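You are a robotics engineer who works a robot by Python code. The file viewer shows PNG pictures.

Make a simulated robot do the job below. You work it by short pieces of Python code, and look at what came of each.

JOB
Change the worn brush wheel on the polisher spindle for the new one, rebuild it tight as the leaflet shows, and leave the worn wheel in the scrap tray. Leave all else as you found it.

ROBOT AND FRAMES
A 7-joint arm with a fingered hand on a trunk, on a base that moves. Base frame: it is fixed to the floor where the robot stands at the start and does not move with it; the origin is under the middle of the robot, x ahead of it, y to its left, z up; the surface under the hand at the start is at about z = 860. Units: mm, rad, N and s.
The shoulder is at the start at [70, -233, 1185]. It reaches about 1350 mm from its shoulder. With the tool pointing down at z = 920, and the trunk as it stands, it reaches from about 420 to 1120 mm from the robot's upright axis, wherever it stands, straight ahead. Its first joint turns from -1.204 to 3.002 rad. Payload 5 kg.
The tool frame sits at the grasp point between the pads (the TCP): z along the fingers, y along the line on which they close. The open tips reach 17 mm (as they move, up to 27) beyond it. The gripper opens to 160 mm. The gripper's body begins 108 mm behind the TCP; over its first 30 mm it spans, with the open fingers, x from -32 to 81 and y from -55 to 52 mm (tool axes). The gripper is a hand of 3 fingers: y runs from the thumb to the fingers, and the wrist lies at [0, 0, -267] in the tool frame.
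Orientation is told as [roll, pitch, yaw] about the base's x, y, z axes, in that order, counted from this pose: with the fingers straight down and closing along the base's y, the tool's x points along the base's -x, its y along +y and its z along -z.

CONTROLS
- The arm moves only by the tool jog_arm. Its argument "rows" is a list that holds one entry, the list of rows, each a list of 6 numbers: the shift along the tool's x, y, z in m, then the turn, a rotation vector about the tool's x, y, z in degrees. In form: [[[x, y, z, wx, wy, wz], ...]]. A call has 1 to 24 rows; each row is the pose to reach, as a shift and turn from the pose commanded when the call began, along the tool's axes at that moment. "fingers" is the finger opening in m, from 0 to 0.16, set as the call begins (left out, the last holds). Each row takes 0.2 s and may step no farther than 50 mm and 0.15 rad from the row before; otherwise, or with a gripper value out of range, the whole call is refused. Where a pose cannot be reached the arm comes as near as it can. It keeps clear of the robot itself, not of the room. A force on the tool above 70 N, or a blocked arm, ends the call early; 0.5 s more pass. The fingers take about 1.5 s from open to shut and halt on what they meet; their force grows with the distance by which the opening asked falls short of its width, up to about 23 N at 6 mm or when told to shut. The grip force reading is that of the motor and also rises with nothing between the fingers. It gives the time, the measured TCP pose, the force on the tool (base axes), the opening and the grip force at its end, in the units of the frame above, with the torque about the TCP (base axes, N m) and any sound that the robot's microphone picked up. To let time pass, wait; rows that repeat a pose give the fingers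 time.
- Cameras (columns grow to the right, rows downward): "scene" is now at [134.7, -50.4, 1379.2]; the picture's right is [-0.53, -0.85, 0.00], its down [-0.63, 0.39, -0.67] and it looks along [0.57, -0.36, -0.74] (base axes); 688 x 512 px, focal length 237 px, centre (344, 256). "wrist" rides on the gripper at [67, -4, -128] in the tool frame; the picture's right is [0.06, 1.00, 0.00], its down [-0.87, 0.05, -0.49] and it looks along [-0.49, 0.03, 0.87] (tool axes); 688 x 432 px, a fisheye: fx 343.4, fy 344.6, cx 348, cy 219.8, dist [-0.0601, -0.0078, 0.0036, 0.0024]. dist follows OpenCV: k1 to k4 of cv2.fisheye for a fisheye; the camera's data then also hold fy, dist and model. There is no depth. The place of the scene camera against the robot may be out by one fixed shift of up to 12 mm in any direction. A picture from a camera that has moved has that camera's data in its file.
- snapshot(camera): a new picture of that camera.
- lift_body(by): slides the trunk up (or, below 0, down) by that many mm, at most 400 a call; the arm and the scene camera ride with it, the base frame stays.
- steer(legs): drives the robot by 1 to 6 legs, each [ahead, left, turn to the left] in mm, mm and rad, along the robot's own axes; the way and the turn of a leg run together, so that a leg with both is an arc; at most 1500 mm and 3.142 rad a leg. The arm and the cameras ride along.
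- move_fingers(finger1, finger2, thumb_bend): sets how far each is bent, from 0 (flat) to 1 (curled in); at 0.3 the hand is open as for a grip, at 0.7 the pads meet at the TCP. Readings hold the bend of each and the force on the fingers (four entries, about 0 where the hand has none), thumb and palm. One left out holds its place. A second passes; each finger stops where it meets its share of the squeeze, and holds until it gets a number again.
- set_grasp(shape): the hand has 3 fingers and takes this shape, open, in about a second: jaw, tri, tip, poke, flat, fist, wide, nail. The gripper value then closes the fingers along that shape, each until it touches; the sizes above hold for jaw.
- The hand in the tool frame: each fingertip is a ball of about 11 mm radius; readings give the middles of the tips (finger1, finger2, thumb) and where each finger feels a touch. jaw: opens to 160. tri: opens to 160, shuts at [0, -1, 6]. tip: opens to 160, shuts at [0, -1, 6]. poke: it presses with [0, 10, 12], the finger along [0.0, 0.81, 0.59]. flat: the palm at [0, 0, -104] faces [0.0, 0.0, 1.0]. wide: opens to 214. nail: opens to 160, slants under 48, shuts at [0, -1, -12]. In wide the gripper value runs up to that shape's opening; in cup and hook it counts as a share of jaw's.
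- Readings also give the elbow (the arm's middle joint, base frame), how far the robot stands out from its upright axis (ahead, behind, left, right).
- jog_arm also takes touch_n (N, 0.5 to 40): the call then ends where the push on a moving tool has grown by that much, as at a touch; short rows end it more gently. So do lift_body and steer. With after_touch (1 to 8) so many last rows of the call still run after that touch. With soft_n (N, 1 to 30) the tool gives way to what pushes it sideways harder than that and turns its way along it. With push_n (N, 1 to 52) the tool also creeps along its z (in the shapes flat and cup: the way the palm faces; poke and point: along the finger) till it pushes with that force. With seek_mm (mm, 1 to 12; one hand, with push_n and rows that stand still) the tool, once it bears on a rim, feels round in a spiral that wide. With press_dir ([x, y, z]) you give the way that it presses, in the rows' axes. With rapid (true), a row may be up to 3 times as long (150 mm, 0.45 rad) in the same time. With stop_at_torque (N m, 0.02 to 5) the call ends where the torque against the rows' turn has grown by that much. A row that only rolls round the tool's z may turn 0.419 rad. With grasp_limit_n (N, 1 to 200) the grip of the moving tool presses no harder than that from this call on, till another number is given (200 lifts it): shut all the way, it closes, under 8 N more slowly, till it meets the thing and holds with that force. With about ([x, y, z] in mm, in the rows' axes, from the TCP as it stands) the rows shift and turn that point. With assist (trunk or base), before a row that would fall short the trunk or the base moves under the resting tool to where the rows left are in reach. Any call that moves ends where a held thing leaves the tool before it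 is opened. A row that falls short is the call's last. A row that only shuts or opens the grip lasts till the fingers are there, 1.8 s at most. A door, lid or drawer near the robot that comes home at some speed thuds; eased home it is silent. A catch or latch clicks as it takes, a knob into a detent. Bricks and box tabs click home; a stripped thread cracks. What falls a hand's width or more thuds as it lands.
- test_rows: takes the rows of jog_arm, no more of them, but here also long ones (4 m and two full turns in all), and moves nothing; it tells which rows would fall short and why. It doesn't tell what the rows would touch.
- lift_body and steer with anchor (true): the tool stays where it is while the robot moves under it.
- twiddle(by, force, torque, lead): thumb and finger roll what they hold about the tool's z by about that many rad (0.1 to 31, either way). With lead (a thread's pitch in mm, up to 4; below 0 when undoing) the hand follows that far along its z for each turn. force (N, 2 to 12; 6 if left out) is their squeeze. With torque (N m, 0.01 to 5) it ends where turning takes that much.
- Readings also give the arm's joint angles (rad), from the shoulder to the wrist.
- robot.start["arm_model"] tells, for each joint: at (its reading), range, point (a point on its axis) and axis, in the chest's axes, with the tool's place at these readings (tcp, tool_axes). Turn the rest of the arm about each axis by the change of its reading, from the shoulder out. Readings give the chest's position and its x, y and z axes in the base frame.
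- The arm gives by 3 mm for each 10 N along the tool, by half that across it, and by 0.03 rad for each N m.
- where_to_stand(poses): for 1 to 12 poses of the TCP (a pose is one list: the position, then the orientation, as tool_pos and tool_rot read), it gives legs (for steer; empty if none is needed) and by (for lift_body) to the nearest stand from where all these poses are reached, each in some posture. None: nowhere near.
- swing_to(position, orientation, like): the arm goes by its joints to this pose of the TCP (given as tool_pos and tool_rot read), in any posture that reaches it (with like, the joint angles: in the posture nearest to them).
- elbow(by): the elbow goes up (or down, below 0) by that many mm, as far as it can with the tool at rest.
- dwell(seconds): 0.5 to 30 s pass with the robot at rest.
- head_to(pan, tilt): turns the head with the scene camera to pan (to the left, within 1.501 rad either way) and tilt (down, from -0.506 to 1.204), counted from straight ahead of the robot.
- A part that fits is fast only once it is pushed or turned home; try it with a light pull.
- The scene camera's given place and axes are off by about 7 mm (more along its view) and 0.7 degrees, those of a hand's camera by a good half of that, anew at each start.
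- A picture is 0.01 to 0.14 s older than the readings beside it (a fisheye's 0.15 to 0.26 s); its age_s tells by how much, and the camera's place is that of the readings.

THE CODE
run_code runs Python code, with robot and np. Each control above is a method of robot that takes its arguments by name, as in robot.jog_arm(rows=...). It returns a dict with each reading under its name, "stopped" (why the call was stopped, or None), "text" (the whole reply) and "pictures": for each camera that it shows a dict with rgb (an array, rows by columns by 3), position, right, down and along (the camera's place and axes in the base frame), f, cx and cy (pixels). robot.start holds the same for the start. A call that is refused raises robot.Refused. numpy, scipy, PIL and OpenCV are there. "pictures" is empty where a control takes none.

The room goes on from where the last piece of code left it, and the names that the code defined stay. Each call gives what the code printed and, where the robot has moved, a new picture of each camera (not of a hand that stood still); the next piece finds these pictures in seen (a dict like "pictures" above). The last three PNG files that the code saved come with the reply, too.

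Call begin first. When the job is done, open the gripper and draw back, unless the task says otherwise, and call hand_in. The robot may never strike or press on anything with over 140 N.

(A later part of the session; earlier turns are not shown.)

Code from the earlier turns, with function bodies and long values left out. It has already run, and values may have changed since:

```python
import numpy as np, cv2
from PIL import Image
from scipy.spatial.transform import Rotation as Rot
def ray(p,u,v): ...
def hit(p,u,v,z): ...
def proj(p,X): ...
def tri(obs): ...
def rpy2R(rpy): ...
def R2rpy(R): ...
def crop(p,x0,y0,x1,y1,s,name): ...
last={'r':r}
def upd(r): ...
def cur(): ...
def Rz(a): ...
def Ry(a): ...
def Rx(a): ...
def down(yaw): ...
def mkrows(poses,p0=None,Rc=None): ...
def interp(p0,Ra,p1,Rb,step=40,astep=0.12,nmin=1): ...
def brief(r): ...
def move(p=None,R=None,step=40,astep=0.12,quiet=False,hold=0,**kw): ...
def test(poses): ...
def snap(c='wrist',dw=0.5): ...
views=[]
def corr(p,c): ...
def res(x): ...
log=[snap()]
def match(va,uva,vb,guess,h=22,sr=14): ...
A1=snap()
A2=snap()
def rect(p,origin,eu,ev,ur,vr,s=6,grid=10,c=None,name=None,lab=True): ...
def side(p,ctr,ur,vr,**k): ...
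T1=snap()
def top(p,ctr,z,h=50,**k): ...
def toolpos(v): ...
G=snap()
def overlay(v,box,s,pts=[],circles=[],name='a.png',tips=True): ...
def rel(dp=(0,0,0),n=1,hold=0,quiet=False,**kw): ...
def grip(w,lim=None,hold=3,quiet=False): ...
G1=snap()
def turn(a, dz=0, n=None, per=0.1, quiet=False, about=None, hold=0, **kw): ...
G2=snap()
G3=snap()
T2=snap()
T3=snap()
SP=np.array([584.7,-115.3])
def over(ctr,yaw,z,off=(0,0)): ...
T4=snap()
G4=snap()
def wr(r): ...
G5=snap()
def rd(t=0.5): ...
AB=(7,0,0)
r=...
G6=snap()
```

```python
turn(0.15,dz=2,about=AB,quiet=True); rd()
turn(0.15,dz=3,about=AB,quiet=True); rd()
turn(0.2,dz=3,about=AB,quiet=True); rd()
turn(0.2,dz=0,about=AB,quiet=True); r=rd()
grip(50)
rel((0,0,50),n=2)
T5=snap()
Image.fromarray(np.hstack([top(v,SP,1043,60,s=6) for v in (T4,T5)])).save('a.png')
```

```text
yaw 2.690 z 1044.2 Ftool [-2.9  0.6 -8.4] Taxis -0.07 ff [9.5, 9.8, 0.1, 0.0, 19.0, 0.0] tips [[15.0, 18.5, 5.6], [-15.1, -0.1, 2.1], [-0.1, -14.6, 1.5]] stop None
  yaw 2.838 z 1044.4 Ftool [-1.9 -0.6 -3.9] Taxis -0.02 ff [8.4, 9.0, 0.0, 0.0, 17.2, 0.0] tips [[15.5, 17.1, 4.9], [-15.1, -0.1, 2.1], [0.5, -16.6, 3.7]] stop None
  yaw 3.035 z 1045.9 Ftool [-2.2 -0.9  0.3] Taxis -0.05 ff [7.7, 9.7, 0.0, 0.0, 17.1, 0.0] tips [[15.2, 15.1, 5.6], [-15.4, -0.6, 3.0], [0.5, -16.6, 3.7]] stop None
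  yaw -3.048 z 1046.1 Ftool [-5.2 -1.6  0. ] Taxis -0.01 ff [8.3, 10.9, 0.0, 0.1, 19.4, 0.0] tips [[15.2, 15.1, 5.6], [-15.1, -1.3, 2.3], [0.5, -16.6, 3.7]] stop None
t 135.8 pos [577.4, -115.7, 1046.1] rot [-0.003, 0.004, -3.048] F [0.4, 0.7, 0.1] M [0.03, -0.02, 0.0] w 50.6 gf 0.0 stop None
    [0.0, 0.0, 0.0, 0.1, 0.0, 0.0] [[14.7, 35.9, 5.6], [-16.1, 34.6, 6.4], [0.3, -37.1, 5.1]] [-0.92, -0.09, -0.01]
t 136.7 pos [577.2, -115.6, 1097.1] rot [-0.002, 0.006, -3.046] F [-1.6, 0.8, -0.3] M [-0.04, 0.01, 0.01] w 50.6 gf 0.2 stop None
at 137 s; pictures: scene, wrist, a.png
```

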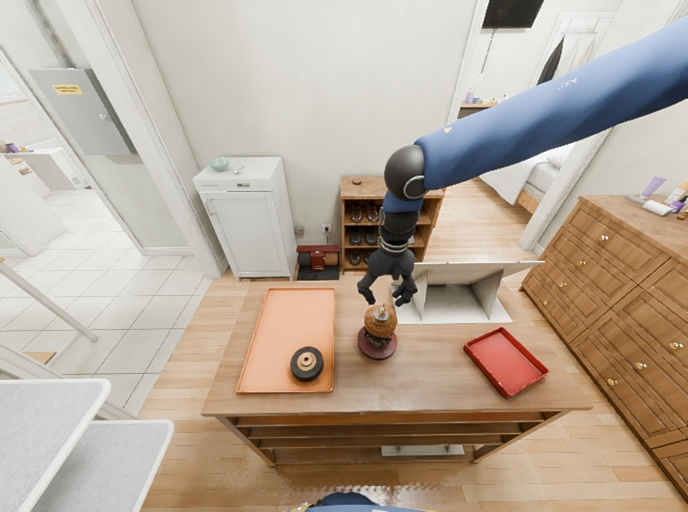

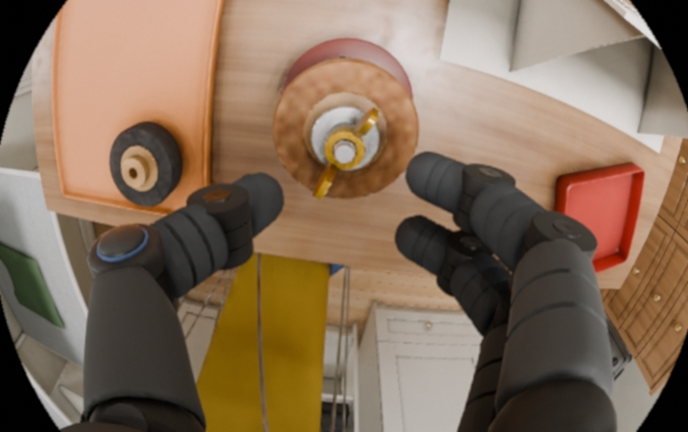

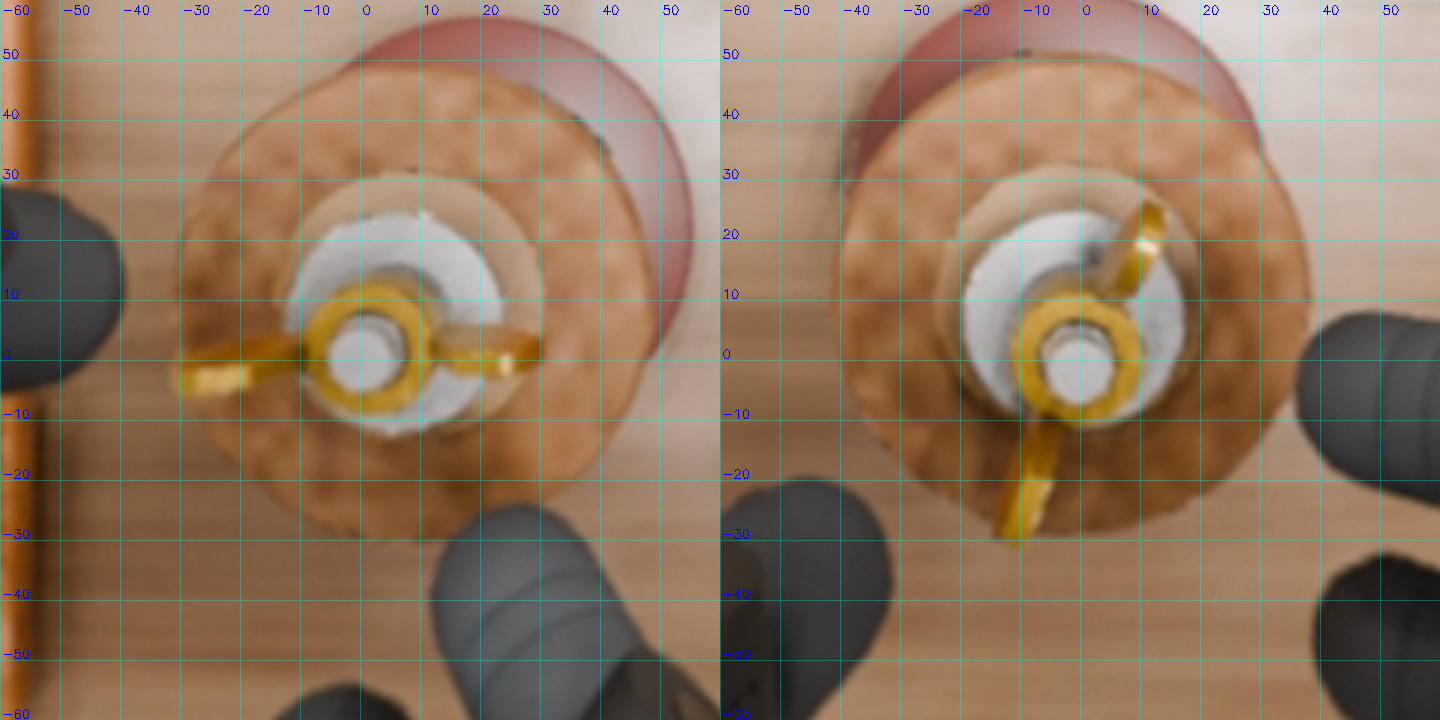

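```python
def yaw_now():
    r=last['r']; y=r['tool_rot'][2]; g=1.645-r['joint angles'][6]
    return y+2*np.pi*round((g-y)/(2*np.pi))
def arc(ctr,y0,y1,z0,z1,off,per=0.13,quiet=True,**kw):
    n=int(max(1,np.ceil(abs(y1-y0)/per)))
    ps=[over(ctr,y0+(y1-y0)*i/n,z0+(z1-z0)*i/n,off) for i in range(1,n+1)]
    k=int(np.ceil(n/20)); m=int(np.ceil(n/k))
    while ps:
        ch,ps=ps[:m],ps[m:]
        r=upd(robot.jog_arm(rows=[mkrows(ch)],**kw))
        if not quiet: wr(r)
        if r['stopped']: print('STOP',r['stopped']); break
    return r
def roll_to(y):
    a=y-yaw_now()
    while abs(a)>1e-3:
        b=np.clip(a,-2.8,2.8); turn(b,per=0.35,quiet=True); a-=b
def wing(v,ctr,z):
    im=rect(v,[ctr[0],ctr[1],z],[0,-1,0],[1,0,0],(-36,36),(-36,36),s=5,grid=0)
    hsv=cv2.cvtColor(im,cv2.COLOR_RGB2HSV)
    m=(hsv[...,0]>=17)&(hsv[...,0]<=32)&(hsv[...,1]>150)
    yy,xx=np.nonzero(m); u=xx/5-36; w=36-yy/5; rr=np.hypot(u,w); k=rr>16
    C=np.cov(np.stack([u[k],w[k]])); a=0.5*np.arctan2(2*C[0,1],C[0,0]-C[1,1])
    return (a-np.pi/2+np.pi/2)%np.pi-np.pi/2, int(k.sum())
print(wing(T5,SP,1047),wing(T4,SP,1047),wing(T1,[586.4,-111.8],1047))
nut={'w':-0.405,'rot':1.108}   # wing yaw, rotation from the tight state
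PITCH=4.0
def nz(): return 1024+nut['rot']*PITCH/(2*np.pi)
def stroke_up():
    z=nz()+25
    if cur()[0][2]<z+28: move(cur()[0]*[1,1,0]+[0,0,z+32],quiet=True)
    y0=nut['w']+0.4
    roll_to(y0)
    move(*over(SP,y0,z+32,(7.5,0)),fingers=0.024,hold=2,quiet=True)
    r=move(*over(SP,y0,z,(7.5,0)),step=10,touch_n=4,quiet=True); wr(r)
    if r['stopped']: return False
    r=arc(SP,y0,nut['w']+0.77+np.pi,z,z+2,(7.5,0),quiet=False)
    nut['rot']+=np.pi
    turn(-0.2,about=(7.5,0,0),quiet=True)
    rel((0,0,35),quiet=True)
    return not r['stopped']
ok=stroke_up()
T6=snap(); print(wing(T6,SP,nz()+23),nut)
top(T6,SP,1043,45,s=8,name='a.png')
```

```text
(np.float64(-0.42133973473784714), 2886) (np.float64(-1.515042679596209), 2279) (np.float64(1.498961710864529), 1564)
  yaw -0.008 z 1050.1 Ftool [-0.2  0.5 -0.3] Taxis -0.02 ff [0.0, 0.0, 0.1, 0.0, 0.0, 0.0] tips [[15.8, 22.5, 6.5], [-15.2, 21.6, 6.9], [0.2, -24.5, 4.9]] stop None
  yaw 1.750 z 1052.1 Ftool [ 0.6 -0.8  0.7] Taxis -0.07 ff [0.8, 0.0, 0.0, 0.1, 1.1, 0.1] tips [[15.3, 23.2, 5.4], [-15.2, 21.6, 6.9], [0.1, -23.8, 3.3]] stop None
  yaw -2.779 z 1052.8 Ftool [-1.8  1.8  0.4] Taxis -0.03 ff [1.9, 0.0, 0.0, 0.0, 0.1, 0.0] tips [[15.1, 22.6, 6.6], [-15.2, 21.6, 6.9], [0.1, -23.8, 3.3]] stop None
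(np.float64(-0.33059268356324334), 3058) {'w': -0.405, 'rot': 4.249592653589794}
at 152 s; pictures: scene, wrist, a.png
```

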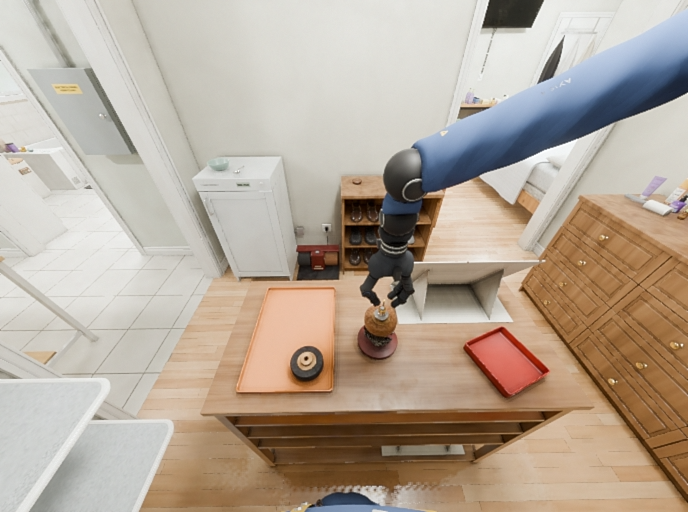

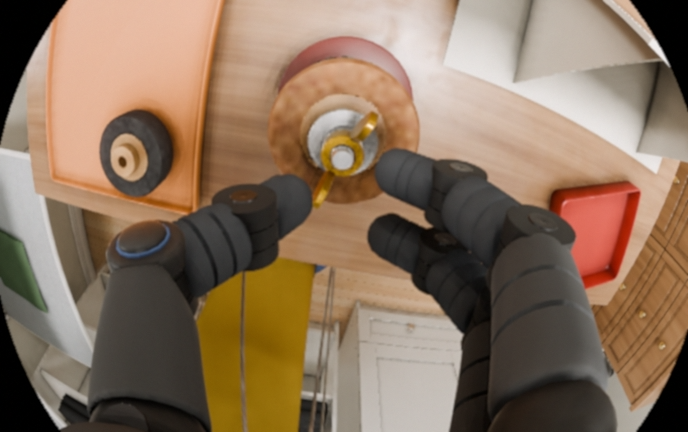

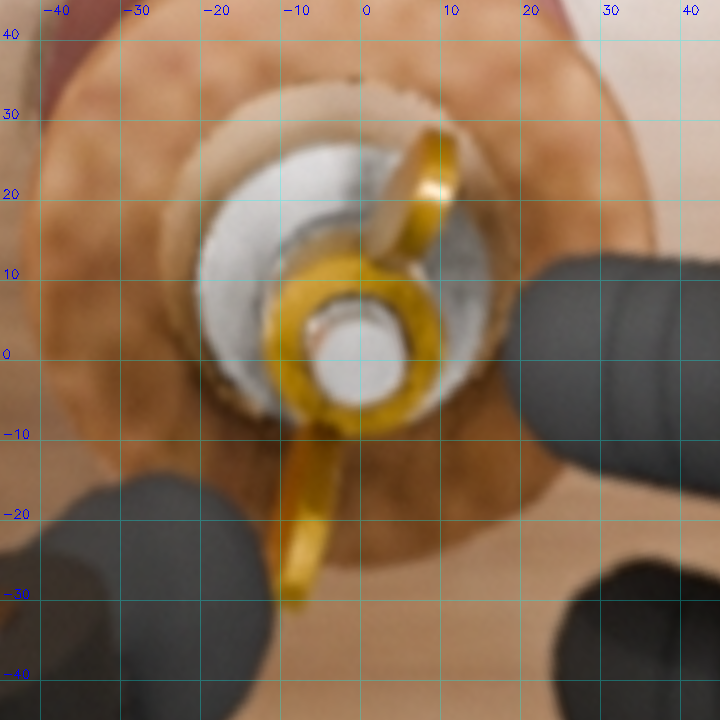

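```python
def sync_wing(v):
    a,n=wing(v,SP,nz()+23); d=(a-nut['w']+np.pi/2)%np.pi-np.pi/2
    print('wing',round(a,3),'delta',round(d,3),n)
    if abs(d)<0.4: nut['w']+=d; nut['rot']+=d; return True
    return False
sync_wing(T6)
for i in range(3):
    if not stroke_up(): break
    T7=snap()
    if not sync_wing(T7): break
print(nut,nz())
top(T7,SP,1043,45,s=8,name='b.png')
def side_view(zs,d=100,op=0.07):
    yaw=1.2; Rs=down(yaw)@Ry(-0.8); dirv=np.array([-np.cos(yaw),-np.sin(yaw),0])
    move(cur()[0]*[1,1,0]+[0,0,max(1130,cur()[0][2])],quiet=True)
    roll_to(yaw)
    move(np.r_[SP,1130]+dirv*140,down(yaw),quiet=True,**({} if op is None else dict(fingers=op)))
    out=[]
    for z in zs:
        move(np.r_[SP,z]+dirv*d,Rs,step=25,astep=0.08,quiet=True); out.append(snap())
    move(np.r_[SP,1030]+dirv*130,Rs,step=30,quiet=True)
    move(np.r_[SP,1130]+dirv*120,down(yaw),step=25,astep=0.08,quiet=True)
    return out
A3,=side_view([1000],d=80)
side(A3,SP,(-50,50),(980,1080),s=10,name='a.png'); print(A3['position'])
```

```text
wing -0.331 delta 0.074 3058
  yaw 0.071 z 1051.4 Ftool [-0.5 -0.  -0.6] Taxis -0.01 ff [0.0, 0.0, 0.0, 0.0, 0.1, 0.0] tips [[15.1, 22.6, 6.3], [-15.2, 21.6, 6.9], [0.1, -23.8, 3.3]] stop None
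  yaw 1.828 z 1050.3 Ftool [ 0.1 -0.1 -0.6] Taxis -0.03 ff [0.9, 0.0, 0.1, 0.1, 1.3, 0.0] tips [[14.9, 20.9, 5.6], [-15.4, 20.5, 5.5], [-0.3, -22.9, 5.0]] stop None
  yaw -2.703 z 1055.0 Ftool [-0.4  0.9 -0.1] Taxis -0.06 ff [1.5, 0.1, 0.1, 0.0, 0.4, 0.0] tips [[15.0, 21.7, 5.9], [-14.9, 22.2, 5.6], [0.1, -24.1, 5.1]] stop None
wing -0.276 delta 0.055 2939
  yaw 0.120 z 1054.2 Ftool [ 0.5  0.2 -0.3] Taxis 0.01 ff [0.0, 0.0, 0.0, 0.0, 0.1, 0.0] tips [[15.0, 21.7, 5.9], [-14.9, 22.2, 5.6], [0.1, -24.1, 5.1]] stop None
  yaw 1.883 z 1053.0 Ftool [-1.4  1.8 -0.3] Taxis -0.04 ff [2.0, 0.2, 0.0, 0.1, 0.0, 0.0] tips [[15.0, 21.7, 5.9], [-14.9, 22.2, 5.6], [0.1, -24.1, 5.1]] stop None
  yaw -2.650 z 1057.4 Ftool [ 0.8 -0.  -0.3] Taxis -0.05 ff [0.8, 0.0, 0.1, 0.0, 1.1, 0.0] tips [[15.0, 21.7, 5.9], [-14.9, 22.2, 5.6], [0.1, -24.1, 5.1]] stop None
wing -0.217 delta 0.058 2673
  yaw 0.187 z 1055.2 Ftool [ 0.1 -0.3 -0.1] Taxis 0.01 ff [0.0, 0.1, 0.1, 0.0, 0.0, 0.0] tips [[14.7, 22.1, 6.0], [-14.9, 22.2, 5.6], [0.1, -24.1, 5.1]] stop None
  yaw 1.932 z 1057.4 Ftool [-0.6  1.1  0.7] Taxis 0.00 ff [1.4, 0.1, 0.0, 0.0, 0.6, 0.1] tips [[14.7, 22.8, 7.1], [-14.9, 22.2, 5.6], [0.1, -24.1, 5.1]] stop None
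  yaw -2.590 z 1057.2 Ftool [ 1.2  0.  -0.2] Taxis -0.03 ff [0.5, 0.0, 0.0, 0.0, 1.2, 0.1] tips [[15.0, 21.2, 5.9], [-14.9, 22.2, 5.6], [0.4, -25.4, 3.8]] stop None
wing -0.167 delta 0.051 2701
{'w': np.float64(-0.16687845735140794), 'rot': np.float64(13.912492157007764)} 1032.85696759006
[ 509.6 -317.2 1042.7]
at 205 s; pictures: scene, wrist, b.png, a.png
```

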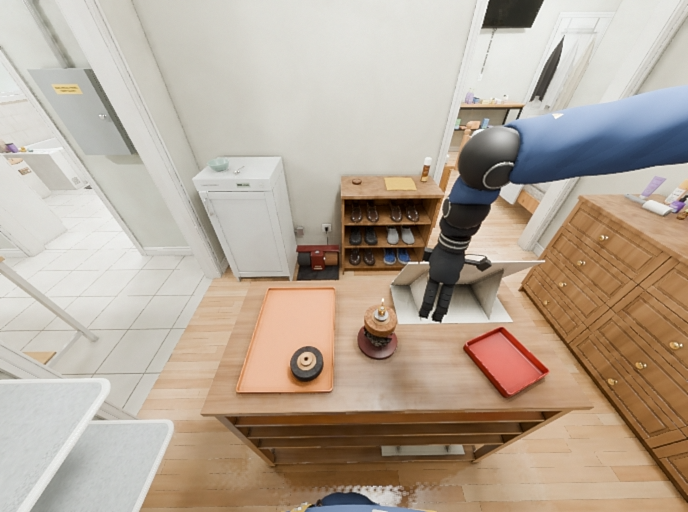

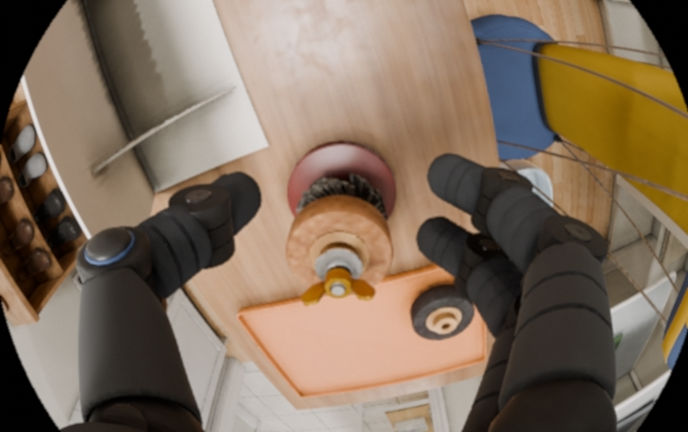

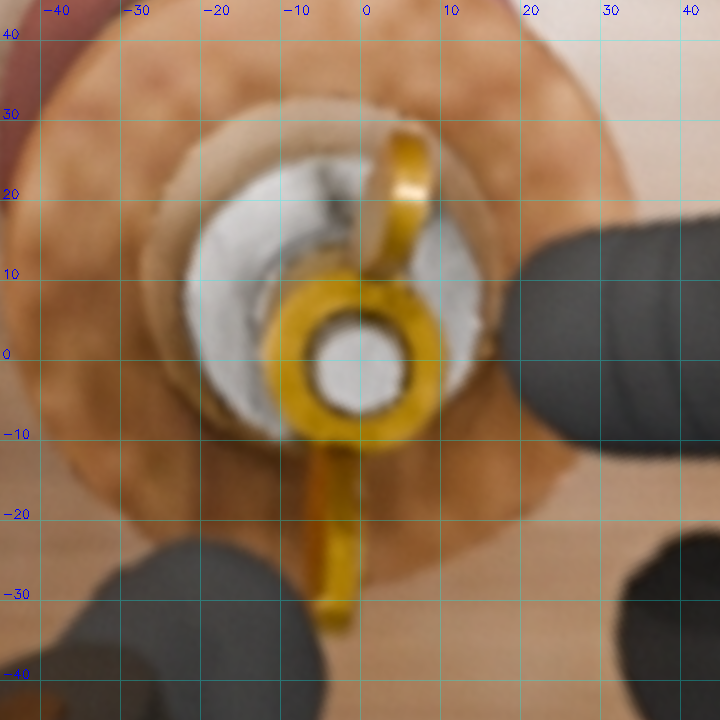

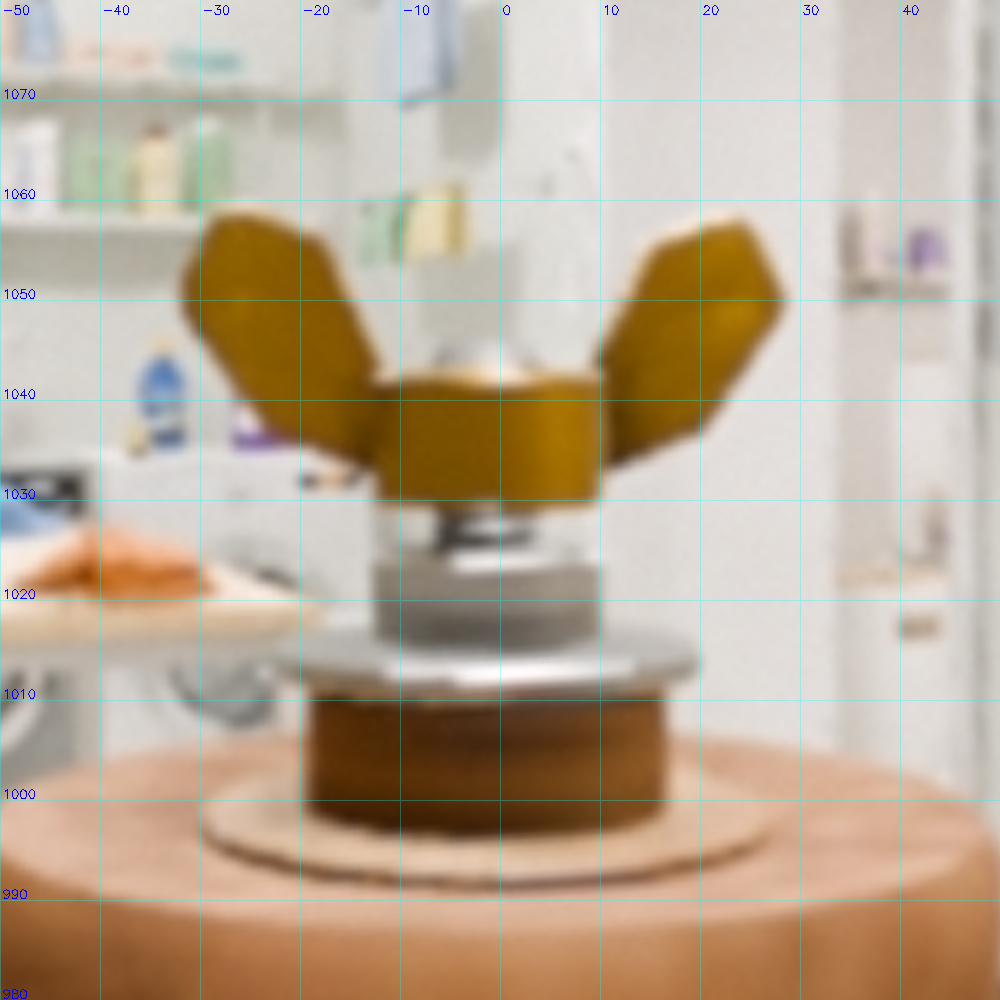

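```python
PITCH=2.5
def stroke_up():
    z=nz()+25
    if cur()[0][2]<z+28: move(cur()[0]*[1,1,0]+[0,0,z+32],quiet=True)
    y0=nut['w']+0.4
    roll_to(y0)
    move(*over(SP,y0,z+32,(7.5,0)),fingers=0.024,hold=2,quiet=True)
    r=move(*over(SP,y0,z,(7.5,0)),step=10,touch_n=4,quiet=True)
    if r['stopped']: wr(r); return False
    r=arc(SP,y0,nut['w']+0.72+np.pi,z,z+1.25,(7.5,0)); wr(r)
    nut['rot']+=np.pi
    turn(-0.2,about=(7.5,0,0),quiet=True)
    rel((0,0,35),quiet=True)
    return not r['stopped']
move(np.r_[SP,1120],down(1.2),quiet=True)
tl=[]
for i in range(5):
    if not stroke_up(): break
    T7=snap(); tl.append(top(T7,SP,1044,36,s=5))
    if not sync_wing(T7): break
print(nut,nz())
Image.fromarray(np.hstack(tl)).save('a.png')
```

```text
yaw -2.590 z 1056.7 Ftool [-0.7  0.8 -0.2] Taxis -0.05 ff [1.5, 0.1, 0.1, 0.0, 0.6, 0.1] tips [[14.7, 21.9, 5.2], [-15.3, 23.0, 5.6], [-0.3, -23.4, 5.3]] stop None
wing -0.176 delta -0.009 3089
  yaw -2.602 z 1056.1 Ftool [ 1.  -0.5 -0.7] Taxis -0.02 ff [0.5, 0.0, 0.1, 0.1, 1.7, 0.1] tips [[14.7, 21.9, 5.2], [-15.3, 23.0, 5.6], [0.1, -25.2, 4.0]] stop None
wing -0.164 delta 0.012 3142
  yaw -2.585 z 1058.3 Ftool [ 0.1 -0.4 -0.1] Taxis -0.01 ff [1.0, 0.0, 0.0, 0.1, 1.0, 0.0] tips [[14.8, 22.4, 6.5], [-15.3, 23.0, 5.6], [0.6, -23.8, 5.1]] stop None
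wing -0.168 delta -0.004 2657
  yaw -2.590 z 1060.7 Ftool [ 0.2 -0.9 -0.1] Taxis -0.04 ff [0.1, 0.0, 0.1, 0.0, 0.1, 0.1] tips [[14.5, 22.4, 6.0], [-15.3, 23.0, 5.6], [0.6, -23.8, 5.1]] stop None
wing -0.099 delta 0.069 2613
  yaw -2.517 z 1062.1 Ftool [-0.   0.6 -0.5] Taxis 0.01 ff [0.0, 0.1, 0.0, 0.0, 0.2, 0.0] tips [[14.5, 22.4, 6.0], [-15.3, 23.0, 5.6], [0.6, -23.8, 5.1]] stop None
wing -0.001 delta 0.098 2651
{'w': np.float64(-0.0010531713375909746), 'rot': np.float64(29.786280710970555)} 1035.8515845286843
at 277 s; pictures: scene, wrist, a.png
```

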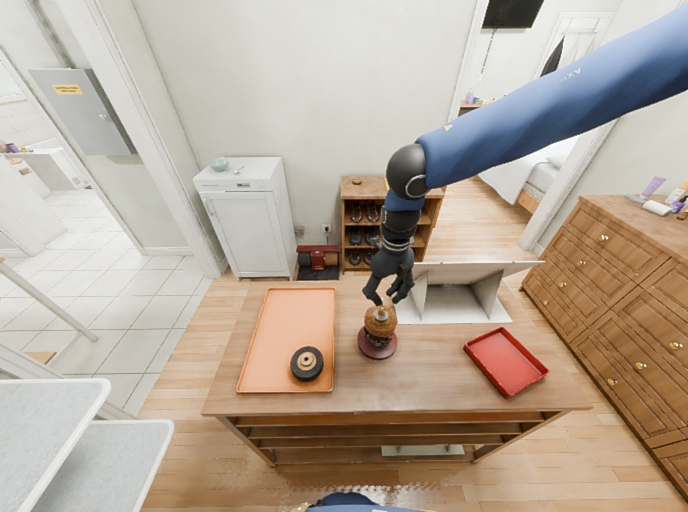

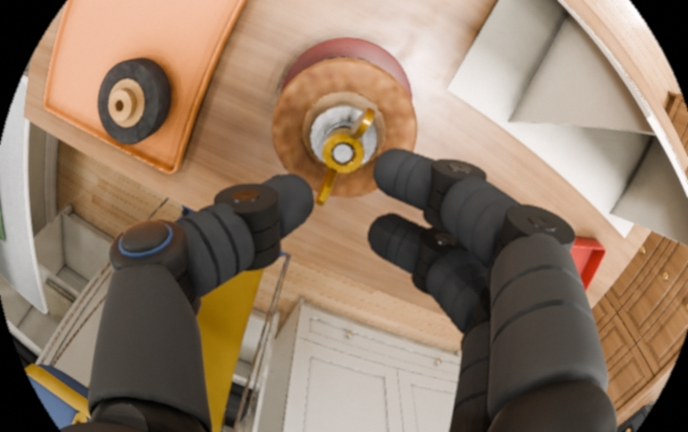

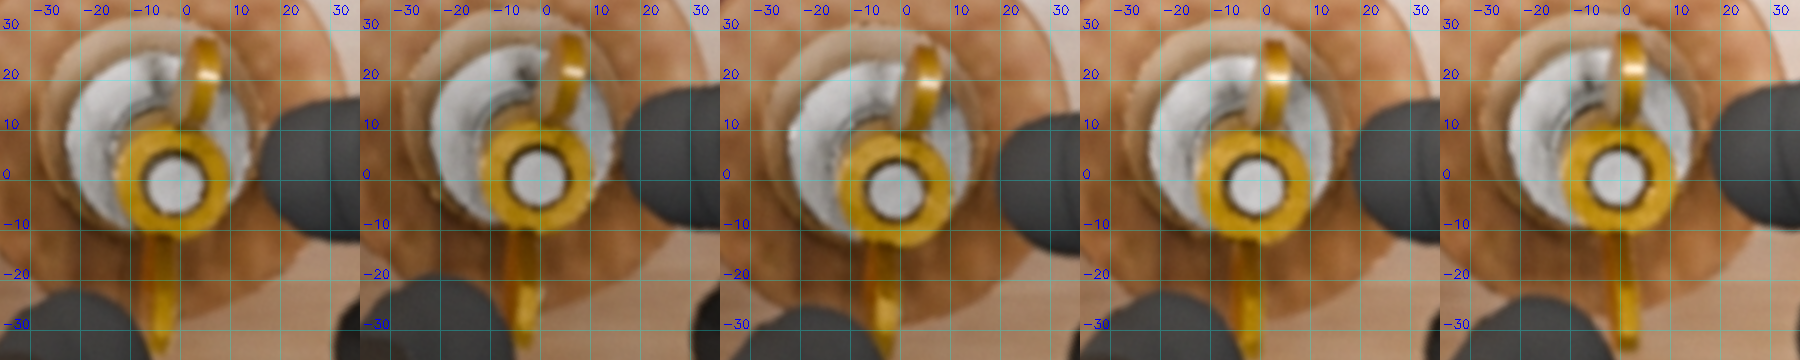

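```python
A4,=side_view([1000],d=80)
Image.fromarray(np.hstack([side(v,SP,(-40,40),(1000,1075),s=10) for v in (A3,A4)])).save('a.png'); print(A4['position'])
```

```text
[ 513.7 -315.1 1040.6]
at 288 s; pictures: scene, wrist, a.png
```

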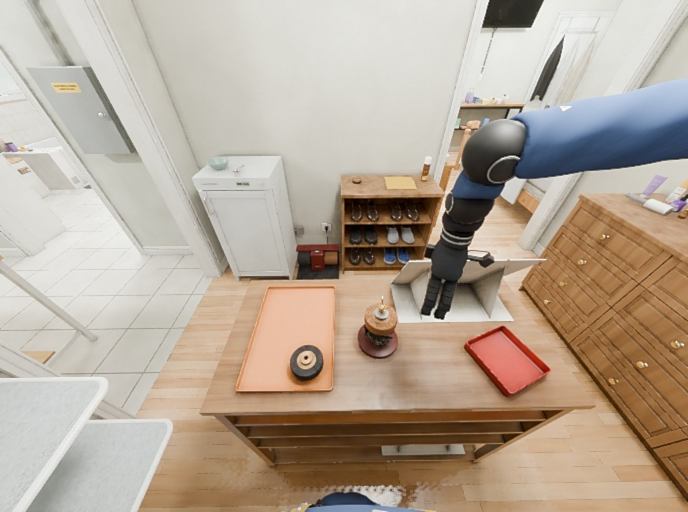

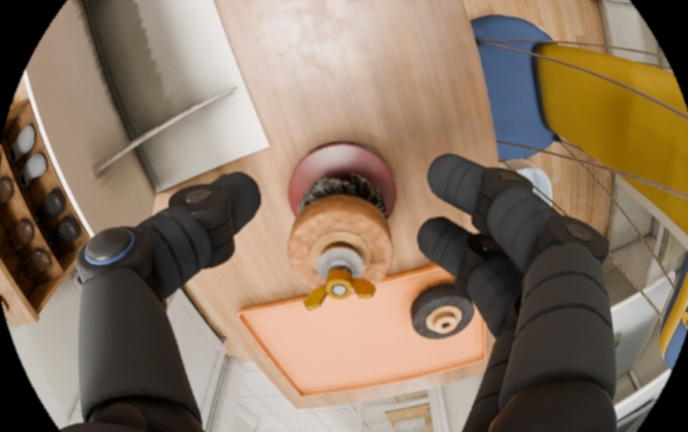

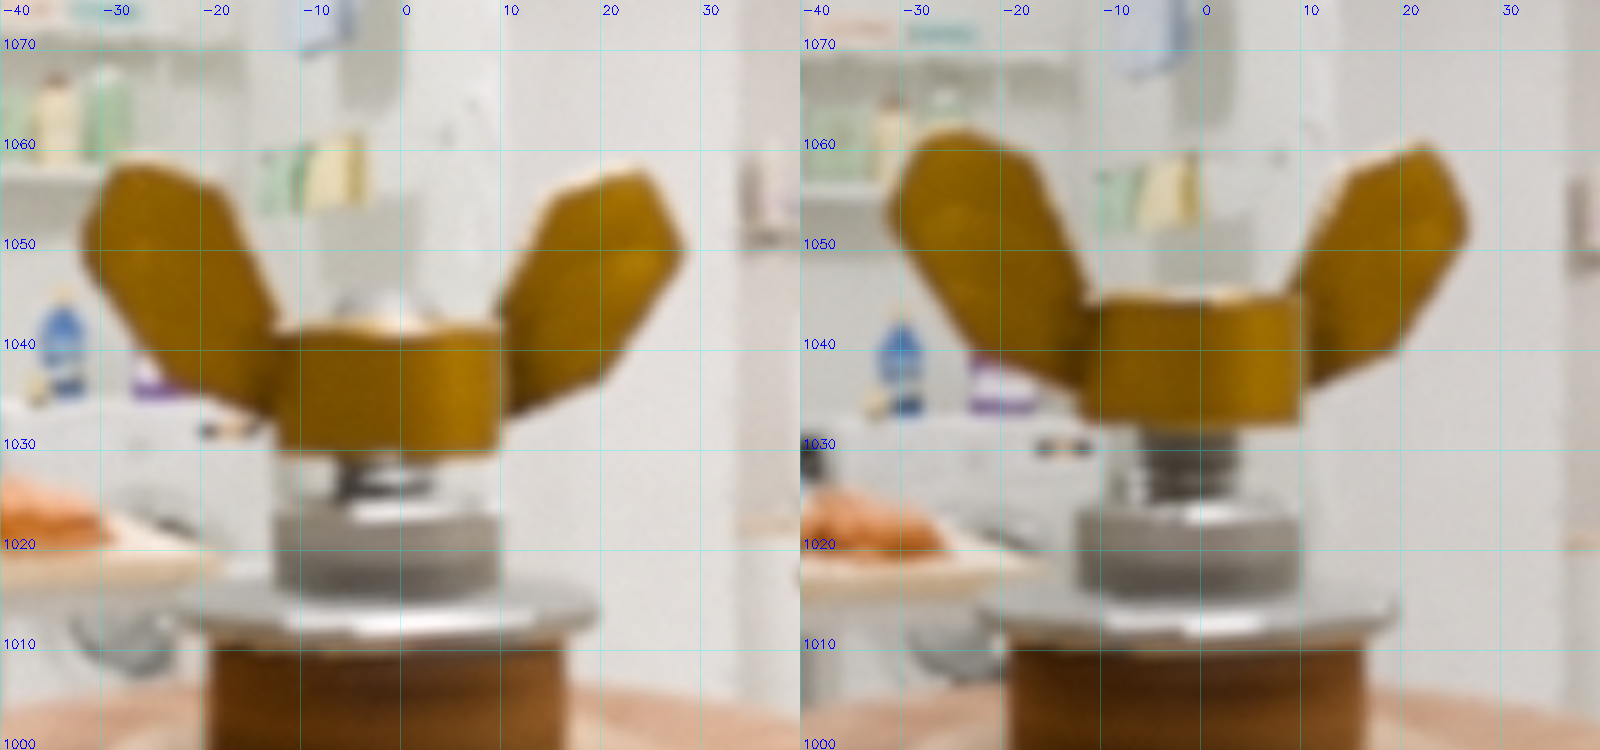

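```python
allv=views+log+[A1,A2,A3,A4,T1,T2,T3,T4,T5,T6,T7,G,G1,G2,G3,G4,G5,G6]
MC=np.mean([v['tR'].T@(v['position']-v['tp']) for v in allv],0)
def camR(v):
    M=np.stack([v['right'],v['down'],v['along']],1); U,_,Vt=np.linalg.svd(M); return U@Vt
MR=Rot.from_matrix([v['tR'].T@camR(v) for v in allv]).mean().as_matrix()
print(MC,MR)
def camtool(v):
    R=camR(v)@MR.T; return v['position']-R@MC,R
def in_tool(v,X):
    p,R=camtool(v); return R.T@(np.array(X)-p)
def find_disc(v,ctr,z,rad,sr=8,mode='grey'):
    s_=6; h=sr+rad+6
    im=rect(v,[ctr[0],ctr[1],z],[0,-1,0],[1,0,0],(-h,h),(-h,h),s=s_,grid=0)
    hsv=cv2.cvtColor(im,cv2.COLOR_RGB2HSV).astype(np.float32)
    f={'grey':hsv[...,2]-1.0*hsv[...,1],'dark':-hsv[...,2],'bright':hsv[...,2]}[mode]
    n=int((rad+2.5)*s_); yy,xx=np.mgrid[-n:n+1,-n:n+1]/s_; rr=np.hypot(xx,yy)
    K=((rr<rad)&(rr>rad-2.5)).astype(np.float32); K/=K.sum(); K2=((rr>=rad)&(rr<rad+2.5)).astype(np.float32); K-=K2/K2.sum()
    m=cv2.filter2D(f,-1,K); c=int(h*s_); k=int(sr*s_); sub=m[c-k:c+k+1,c-k:c+k+1]
    j,i=np.unravel_index(sub.argmax(),sub.shape); u=(i-k)/s_; w=-(j-k)/s_
    return np.array([ctr[0]+w,ctr[1]-u]),float(sub.max())
for v in (T4,G4,T5,T6,T7): print(find_disc(v,SP,1044,5.6))
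move(np.r_[SP,1120],down(1.2),quiet=True); roll_to(0.0)
move(*over(SP,0.0,1085),fingers=0.04,hold=2)
T8=snap(); print(find_disc(T8,SP,1044,5.6),wing(T8,SP,1056))
move(*over(SP,0.0,1046),step=10,touch_n=4)
G7=snap(); c,q=find_disc(G7,SP,1044,5.6); print(c,in_tool(G7,np.r_[c,1044]))
overlay(G7,(230,90,470,330),4,pts=[np.r_[c,1044]],circles=[(np.r_[c,1045],11)])
```

```text
[  67.142   -4.567 -127.133] [[ 0.063 -0.869 -0.491]
 [ 0.998  0.055  0.031]
 [ 0.    -0.492  0.87 ]]
(array([ 585.367, -115.967]), 141.8247528076172)
(array([ 584.367, -115.133]), 158.96951293945312)
(array([ 583.367, -115.133]), 149.63092041015625)
(array([ 585.033, -115.3  ]), 169.61566162109375)
(array([ 585.033, -114.8  ]), 192.37118530273438)
t 292.0 pos [582.6, -116.9, 1083.7] rot [-0.002, 0.005, -0.003] F [0.2, -0.5, -1.2] M [0.02, 0.01, 0.0] w 37.6 gf 0.1 stop None
(array([ 584.867, -114.467]), 150.85626220703125) (np.float64(-0.024854199958846968), 1808)
t 294.4 pos [585.1, -112.6, 1046.8] rot [-0.002, 0.005, -0.002] F [-0.1, -0.5, -0.2] M [0.01, 0.02, -0.03] w 40.9 gf 0.0 stop None
[ 585.533 -115.133] [ 1.567 -2.04   2.987]
at 295 s; pictures: scene, wrist, a.png
```

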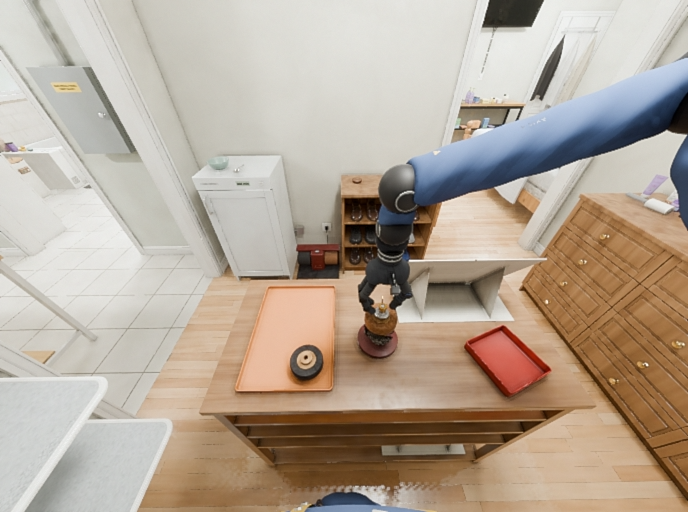

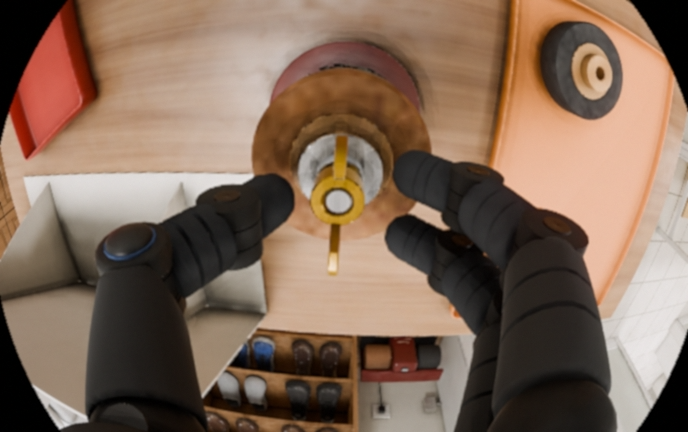

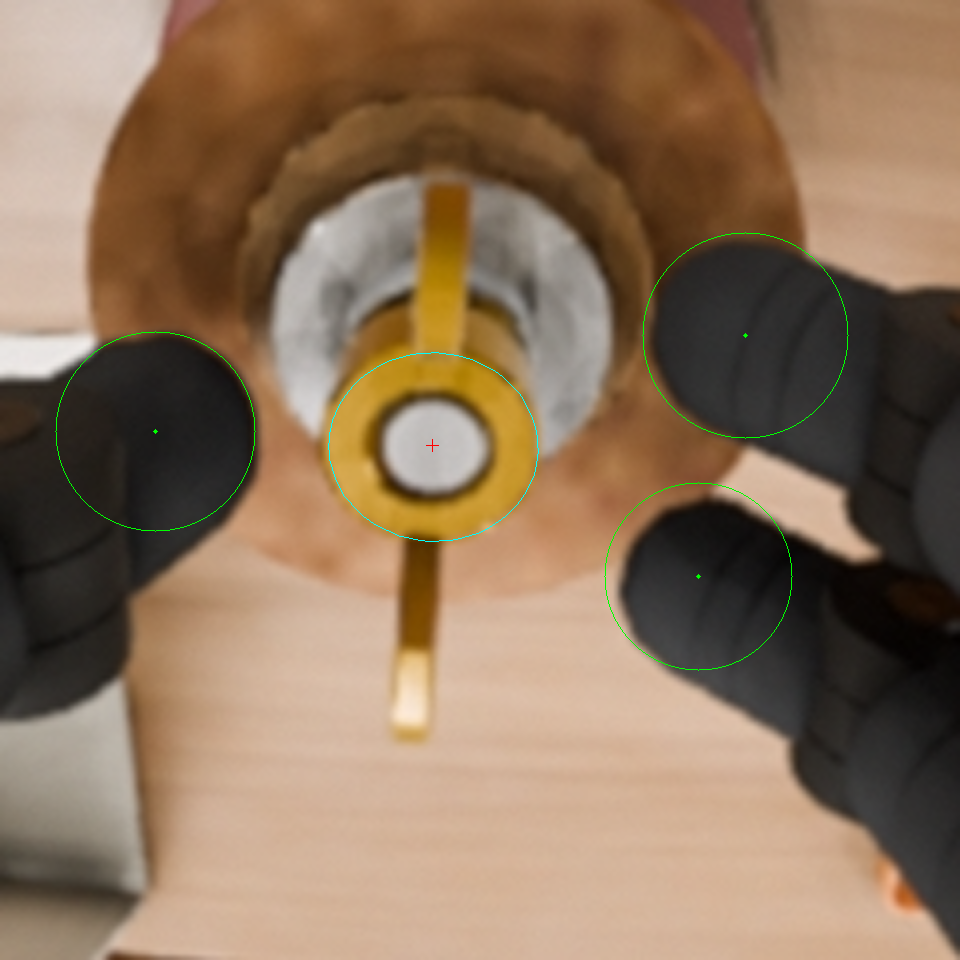

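```python
rel((-1,-3,-0.5),quiet=True)
G8=snap(); c,q=find_disc(G8,SP,1044,5.6); print(c,in_tool(G8,np.r_[c,1044]),G8['tp'])
r=grip(0,9,hold=4); r=rd(1.0); print(r.get('touch'))
G9=snap()
r=rel((0,0,4),n=4,touch_n=3); rd()
overlay(G9,(230,90,470,330),4,pts=[np.r_[c,1044]],circles=[(np.r_[c,1045],11)])
```

```text
[ 585.7   -114.467] [0.755 1.323 3.153] [ 583.2 -116.6 1045.9]
t 298.4 pos [583.4, -116.9, 1045.5] rot [-0.002, 0.005, -0.003] F [0.1, 1.6, 0.3] M [0.02, 0.0, 0.0] w 14.0 gf 6.3 stop None
    [1.9, 1.5, 0.0, 0.0, 3.3, 0.1] [[14.7, 17.3, 6.0], [-14.7, 13.0, 5.9], [-0.4, -19.7, 4.4]] [0.02, 0.1, -0.01]
  yaw -0.003 z 1045.7 Ftool [-0.1  0.2 -0. ] Taxis 0.01 ff [2.8, 2.2, 0.1, 0.1, 4.8, 0.0] tips [[15.0, 16.2, 5.8], [-14.7, 13.0, 5.9], [0.0, -18.4, 4.0]] stop None
[[10.1, 10.7, 6.4], [-8.2, 7.1, 6.4], [2.5, -10.7, 4.9]]
t 300.9 pos [585.9, -116.0, 1048.3] rot [-0.002, 0.005, -0.002] F [0.0, 0.0, -1.2] M [0.01, -0.03, 0.0] w 12.3 gf 7.0 stop None
  yaw -0.003 z 1048.2 Ftool [-0.3  0.1  0.4] Taxis 0.02 ff [2.8, 2.3, 0.1, 0.0, 4.7, 0.1] tips [[15.0, 16.2, 5.8], [-15.1, 12.4, 6.0], [0.0, -18.4, 4.0]] stop None
at 301 s; pictures: scene, wrist, a.png
```

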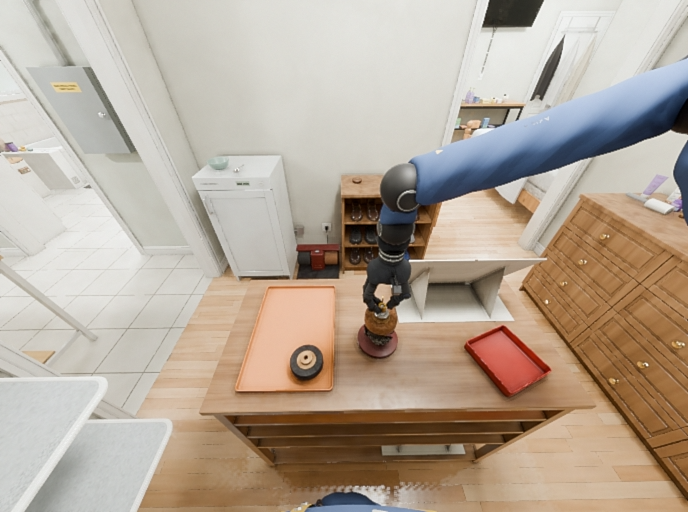

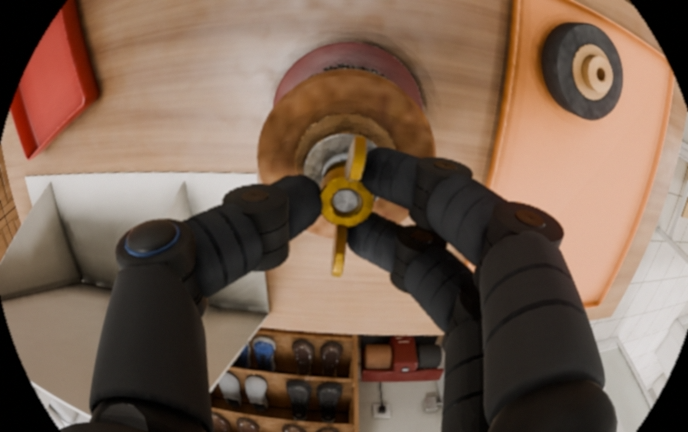

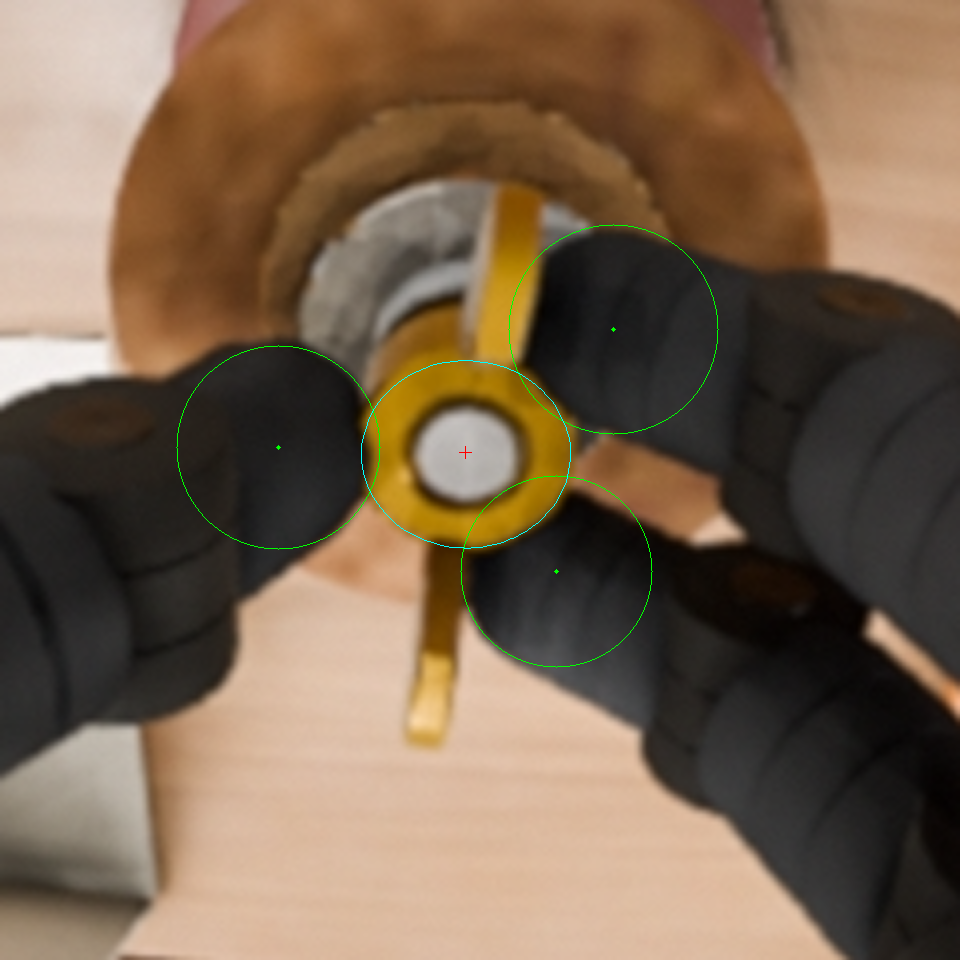

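```python
grip(0,12,quiet=True)
r=rel((0,0,16),n=8,touch_n=4); rd()
if not r['stopped']:
    r=rel((0,0,25),n=3)
N1=snap(); wr(N1['r']); print(N1['r'].get('touch'))
crop(N1,230,90,470,330,4,'a.png')
```

```text
t 304.0 pos [583.7, -115.1, 1062.3] rot [-0.002, 0.005, -0.002] F [-0.6, 2.9, 1.9] M [0.01, 0.04, 0.0] w 6.0 gf 8.9 stop stopped in row 8: the held thing left the tool; the commanded pose is now the measured one
  yaw -0.002 z 1062.6 Ftool [ 0.1  4.4 -2.1] Taxis -0.04 ff [4.0, 3.4, 0.0, 0.0, 0.1, 0.0] tips [[15.2, 7.2, 3.9], [-15.7, 6.2, 6.0], [0.2, -7.3, 1.1]] stop None
  yaw -0.002 z 1063.6 Ftool [-0.1  6.  -2.3] Taxis -0.02 ff [4.2, 4.6, 0.0, 0.0, 0.0, 0.1] tips [[15.2, 7.2, 3.9], [-15.7, 6.2, 6.0], [-0.3, -6.3, 0.9]] stop None
[[14.5, 1.0, 8.2], [-13.5, -1.7, 5.2], None]
at 305 s; pictures: scene, wrist, a.png
```

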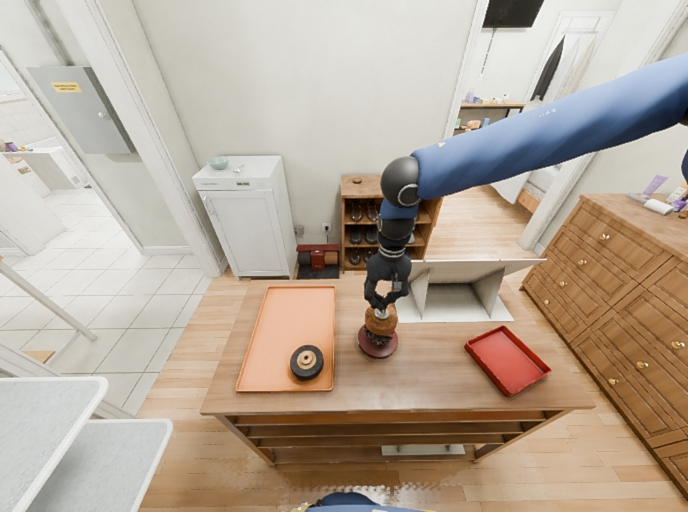

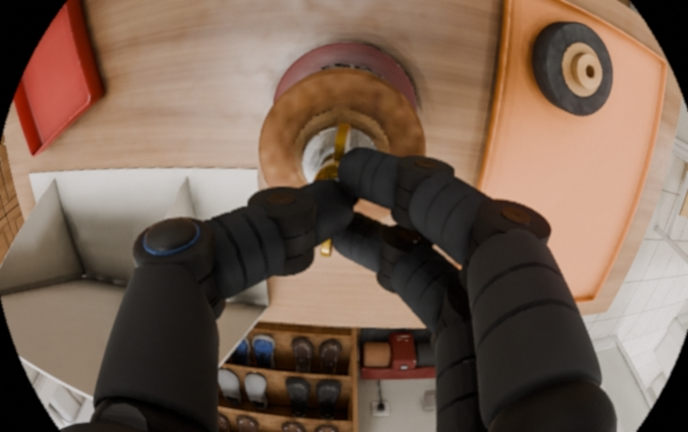

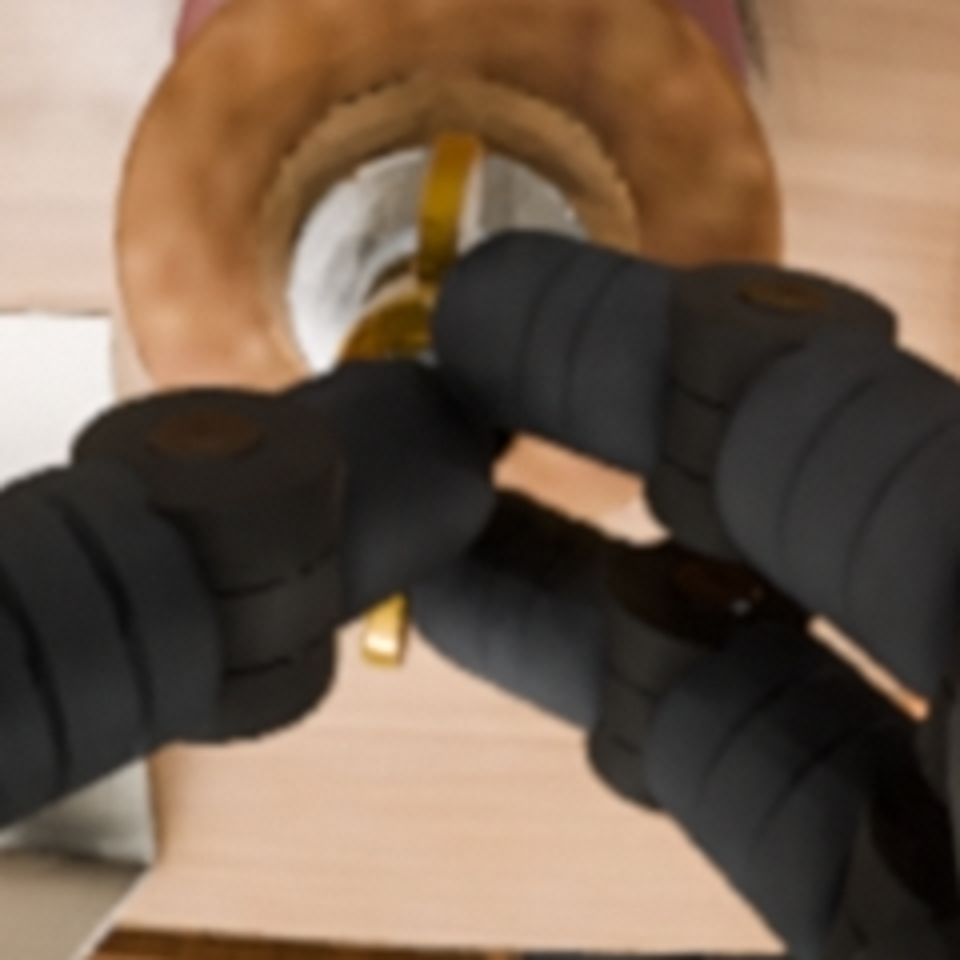

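```python
r=grip(40); print(r['text'])
N2=snap(); c,q=find_disc(N2,SP,1044,5.6); print(c,q,wing(N2,SP,1056))
overlay(N2,(230,90,470,330),4,pts=[np.r_[SP,1044]],circles=[(np.r_[SP,1045],11)])
```

```text
t 307.7 pos [584.7, -112.9, 1062.3] rot [-0.002, 0.005, -0.002] F [-0.8, -0.1, 0.2] M [-0.01, -0.03, 0.04] w 40.0 gf 0.1 stop None
    [0.0, 0.0, 0.0, 0.0, 0.1, 0.0] [[15.0, 29.6, 6.5], [-15.2, 30.8, 5.4], [0.2, -32.3, 5.0]] [0.03, 0.64, 0.2]
t: 307.7
tool_pos: [584.7, -112.9, 1062.3]
tool_rot: [-0.002, 0.005, -0.002]
force: [-0.8, -0.1, 0.2]
mean force: [0.03, 0.64, 0.2]
moment: [-0.01, -0.03, 0.04]
grip_width: 40.0
grip_force: 0.1
shape: jaw
bend: [0.6, 0.6, 0.6]
finger forces: [0.0, 0.0, 0.0, 0.0, 0.1, 0.0]
fingertips: [[15.0, 29.6, 6.5], [-15.2, 30.8, 5.4], [0.2, -32.3, 5.0]]
joint angles: [2.002, 0.555, -2.044, 2.238, -1.171, 0.145, 1.627]
elbow: [526.2, -501.2, 1586.8]
joints allow a turn about the tool's z of: [1.396, -4.712]
trunk travel left (down, up): [-786.0, 154.0]
robot x, y, heading: [-2.8, 1.7, 0.0]
stands out: [632.0, 280.0, 280.0, 599.0]
chest position: [5.8, -5.4, 1394.5]
chest axes: [[1.0, 0.0, -0.0043], [0.0, 1.0, 0.0034], [0.0043, -0.0034, 1.0]]
head pan, tilt: [-0.002, 0.7]
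[ 585.7 -114.3] 173.91006469726562 (np.float64(-0.0922072799523952), 2211)
at 308 s; pictures: scene, wrist, a.png
```

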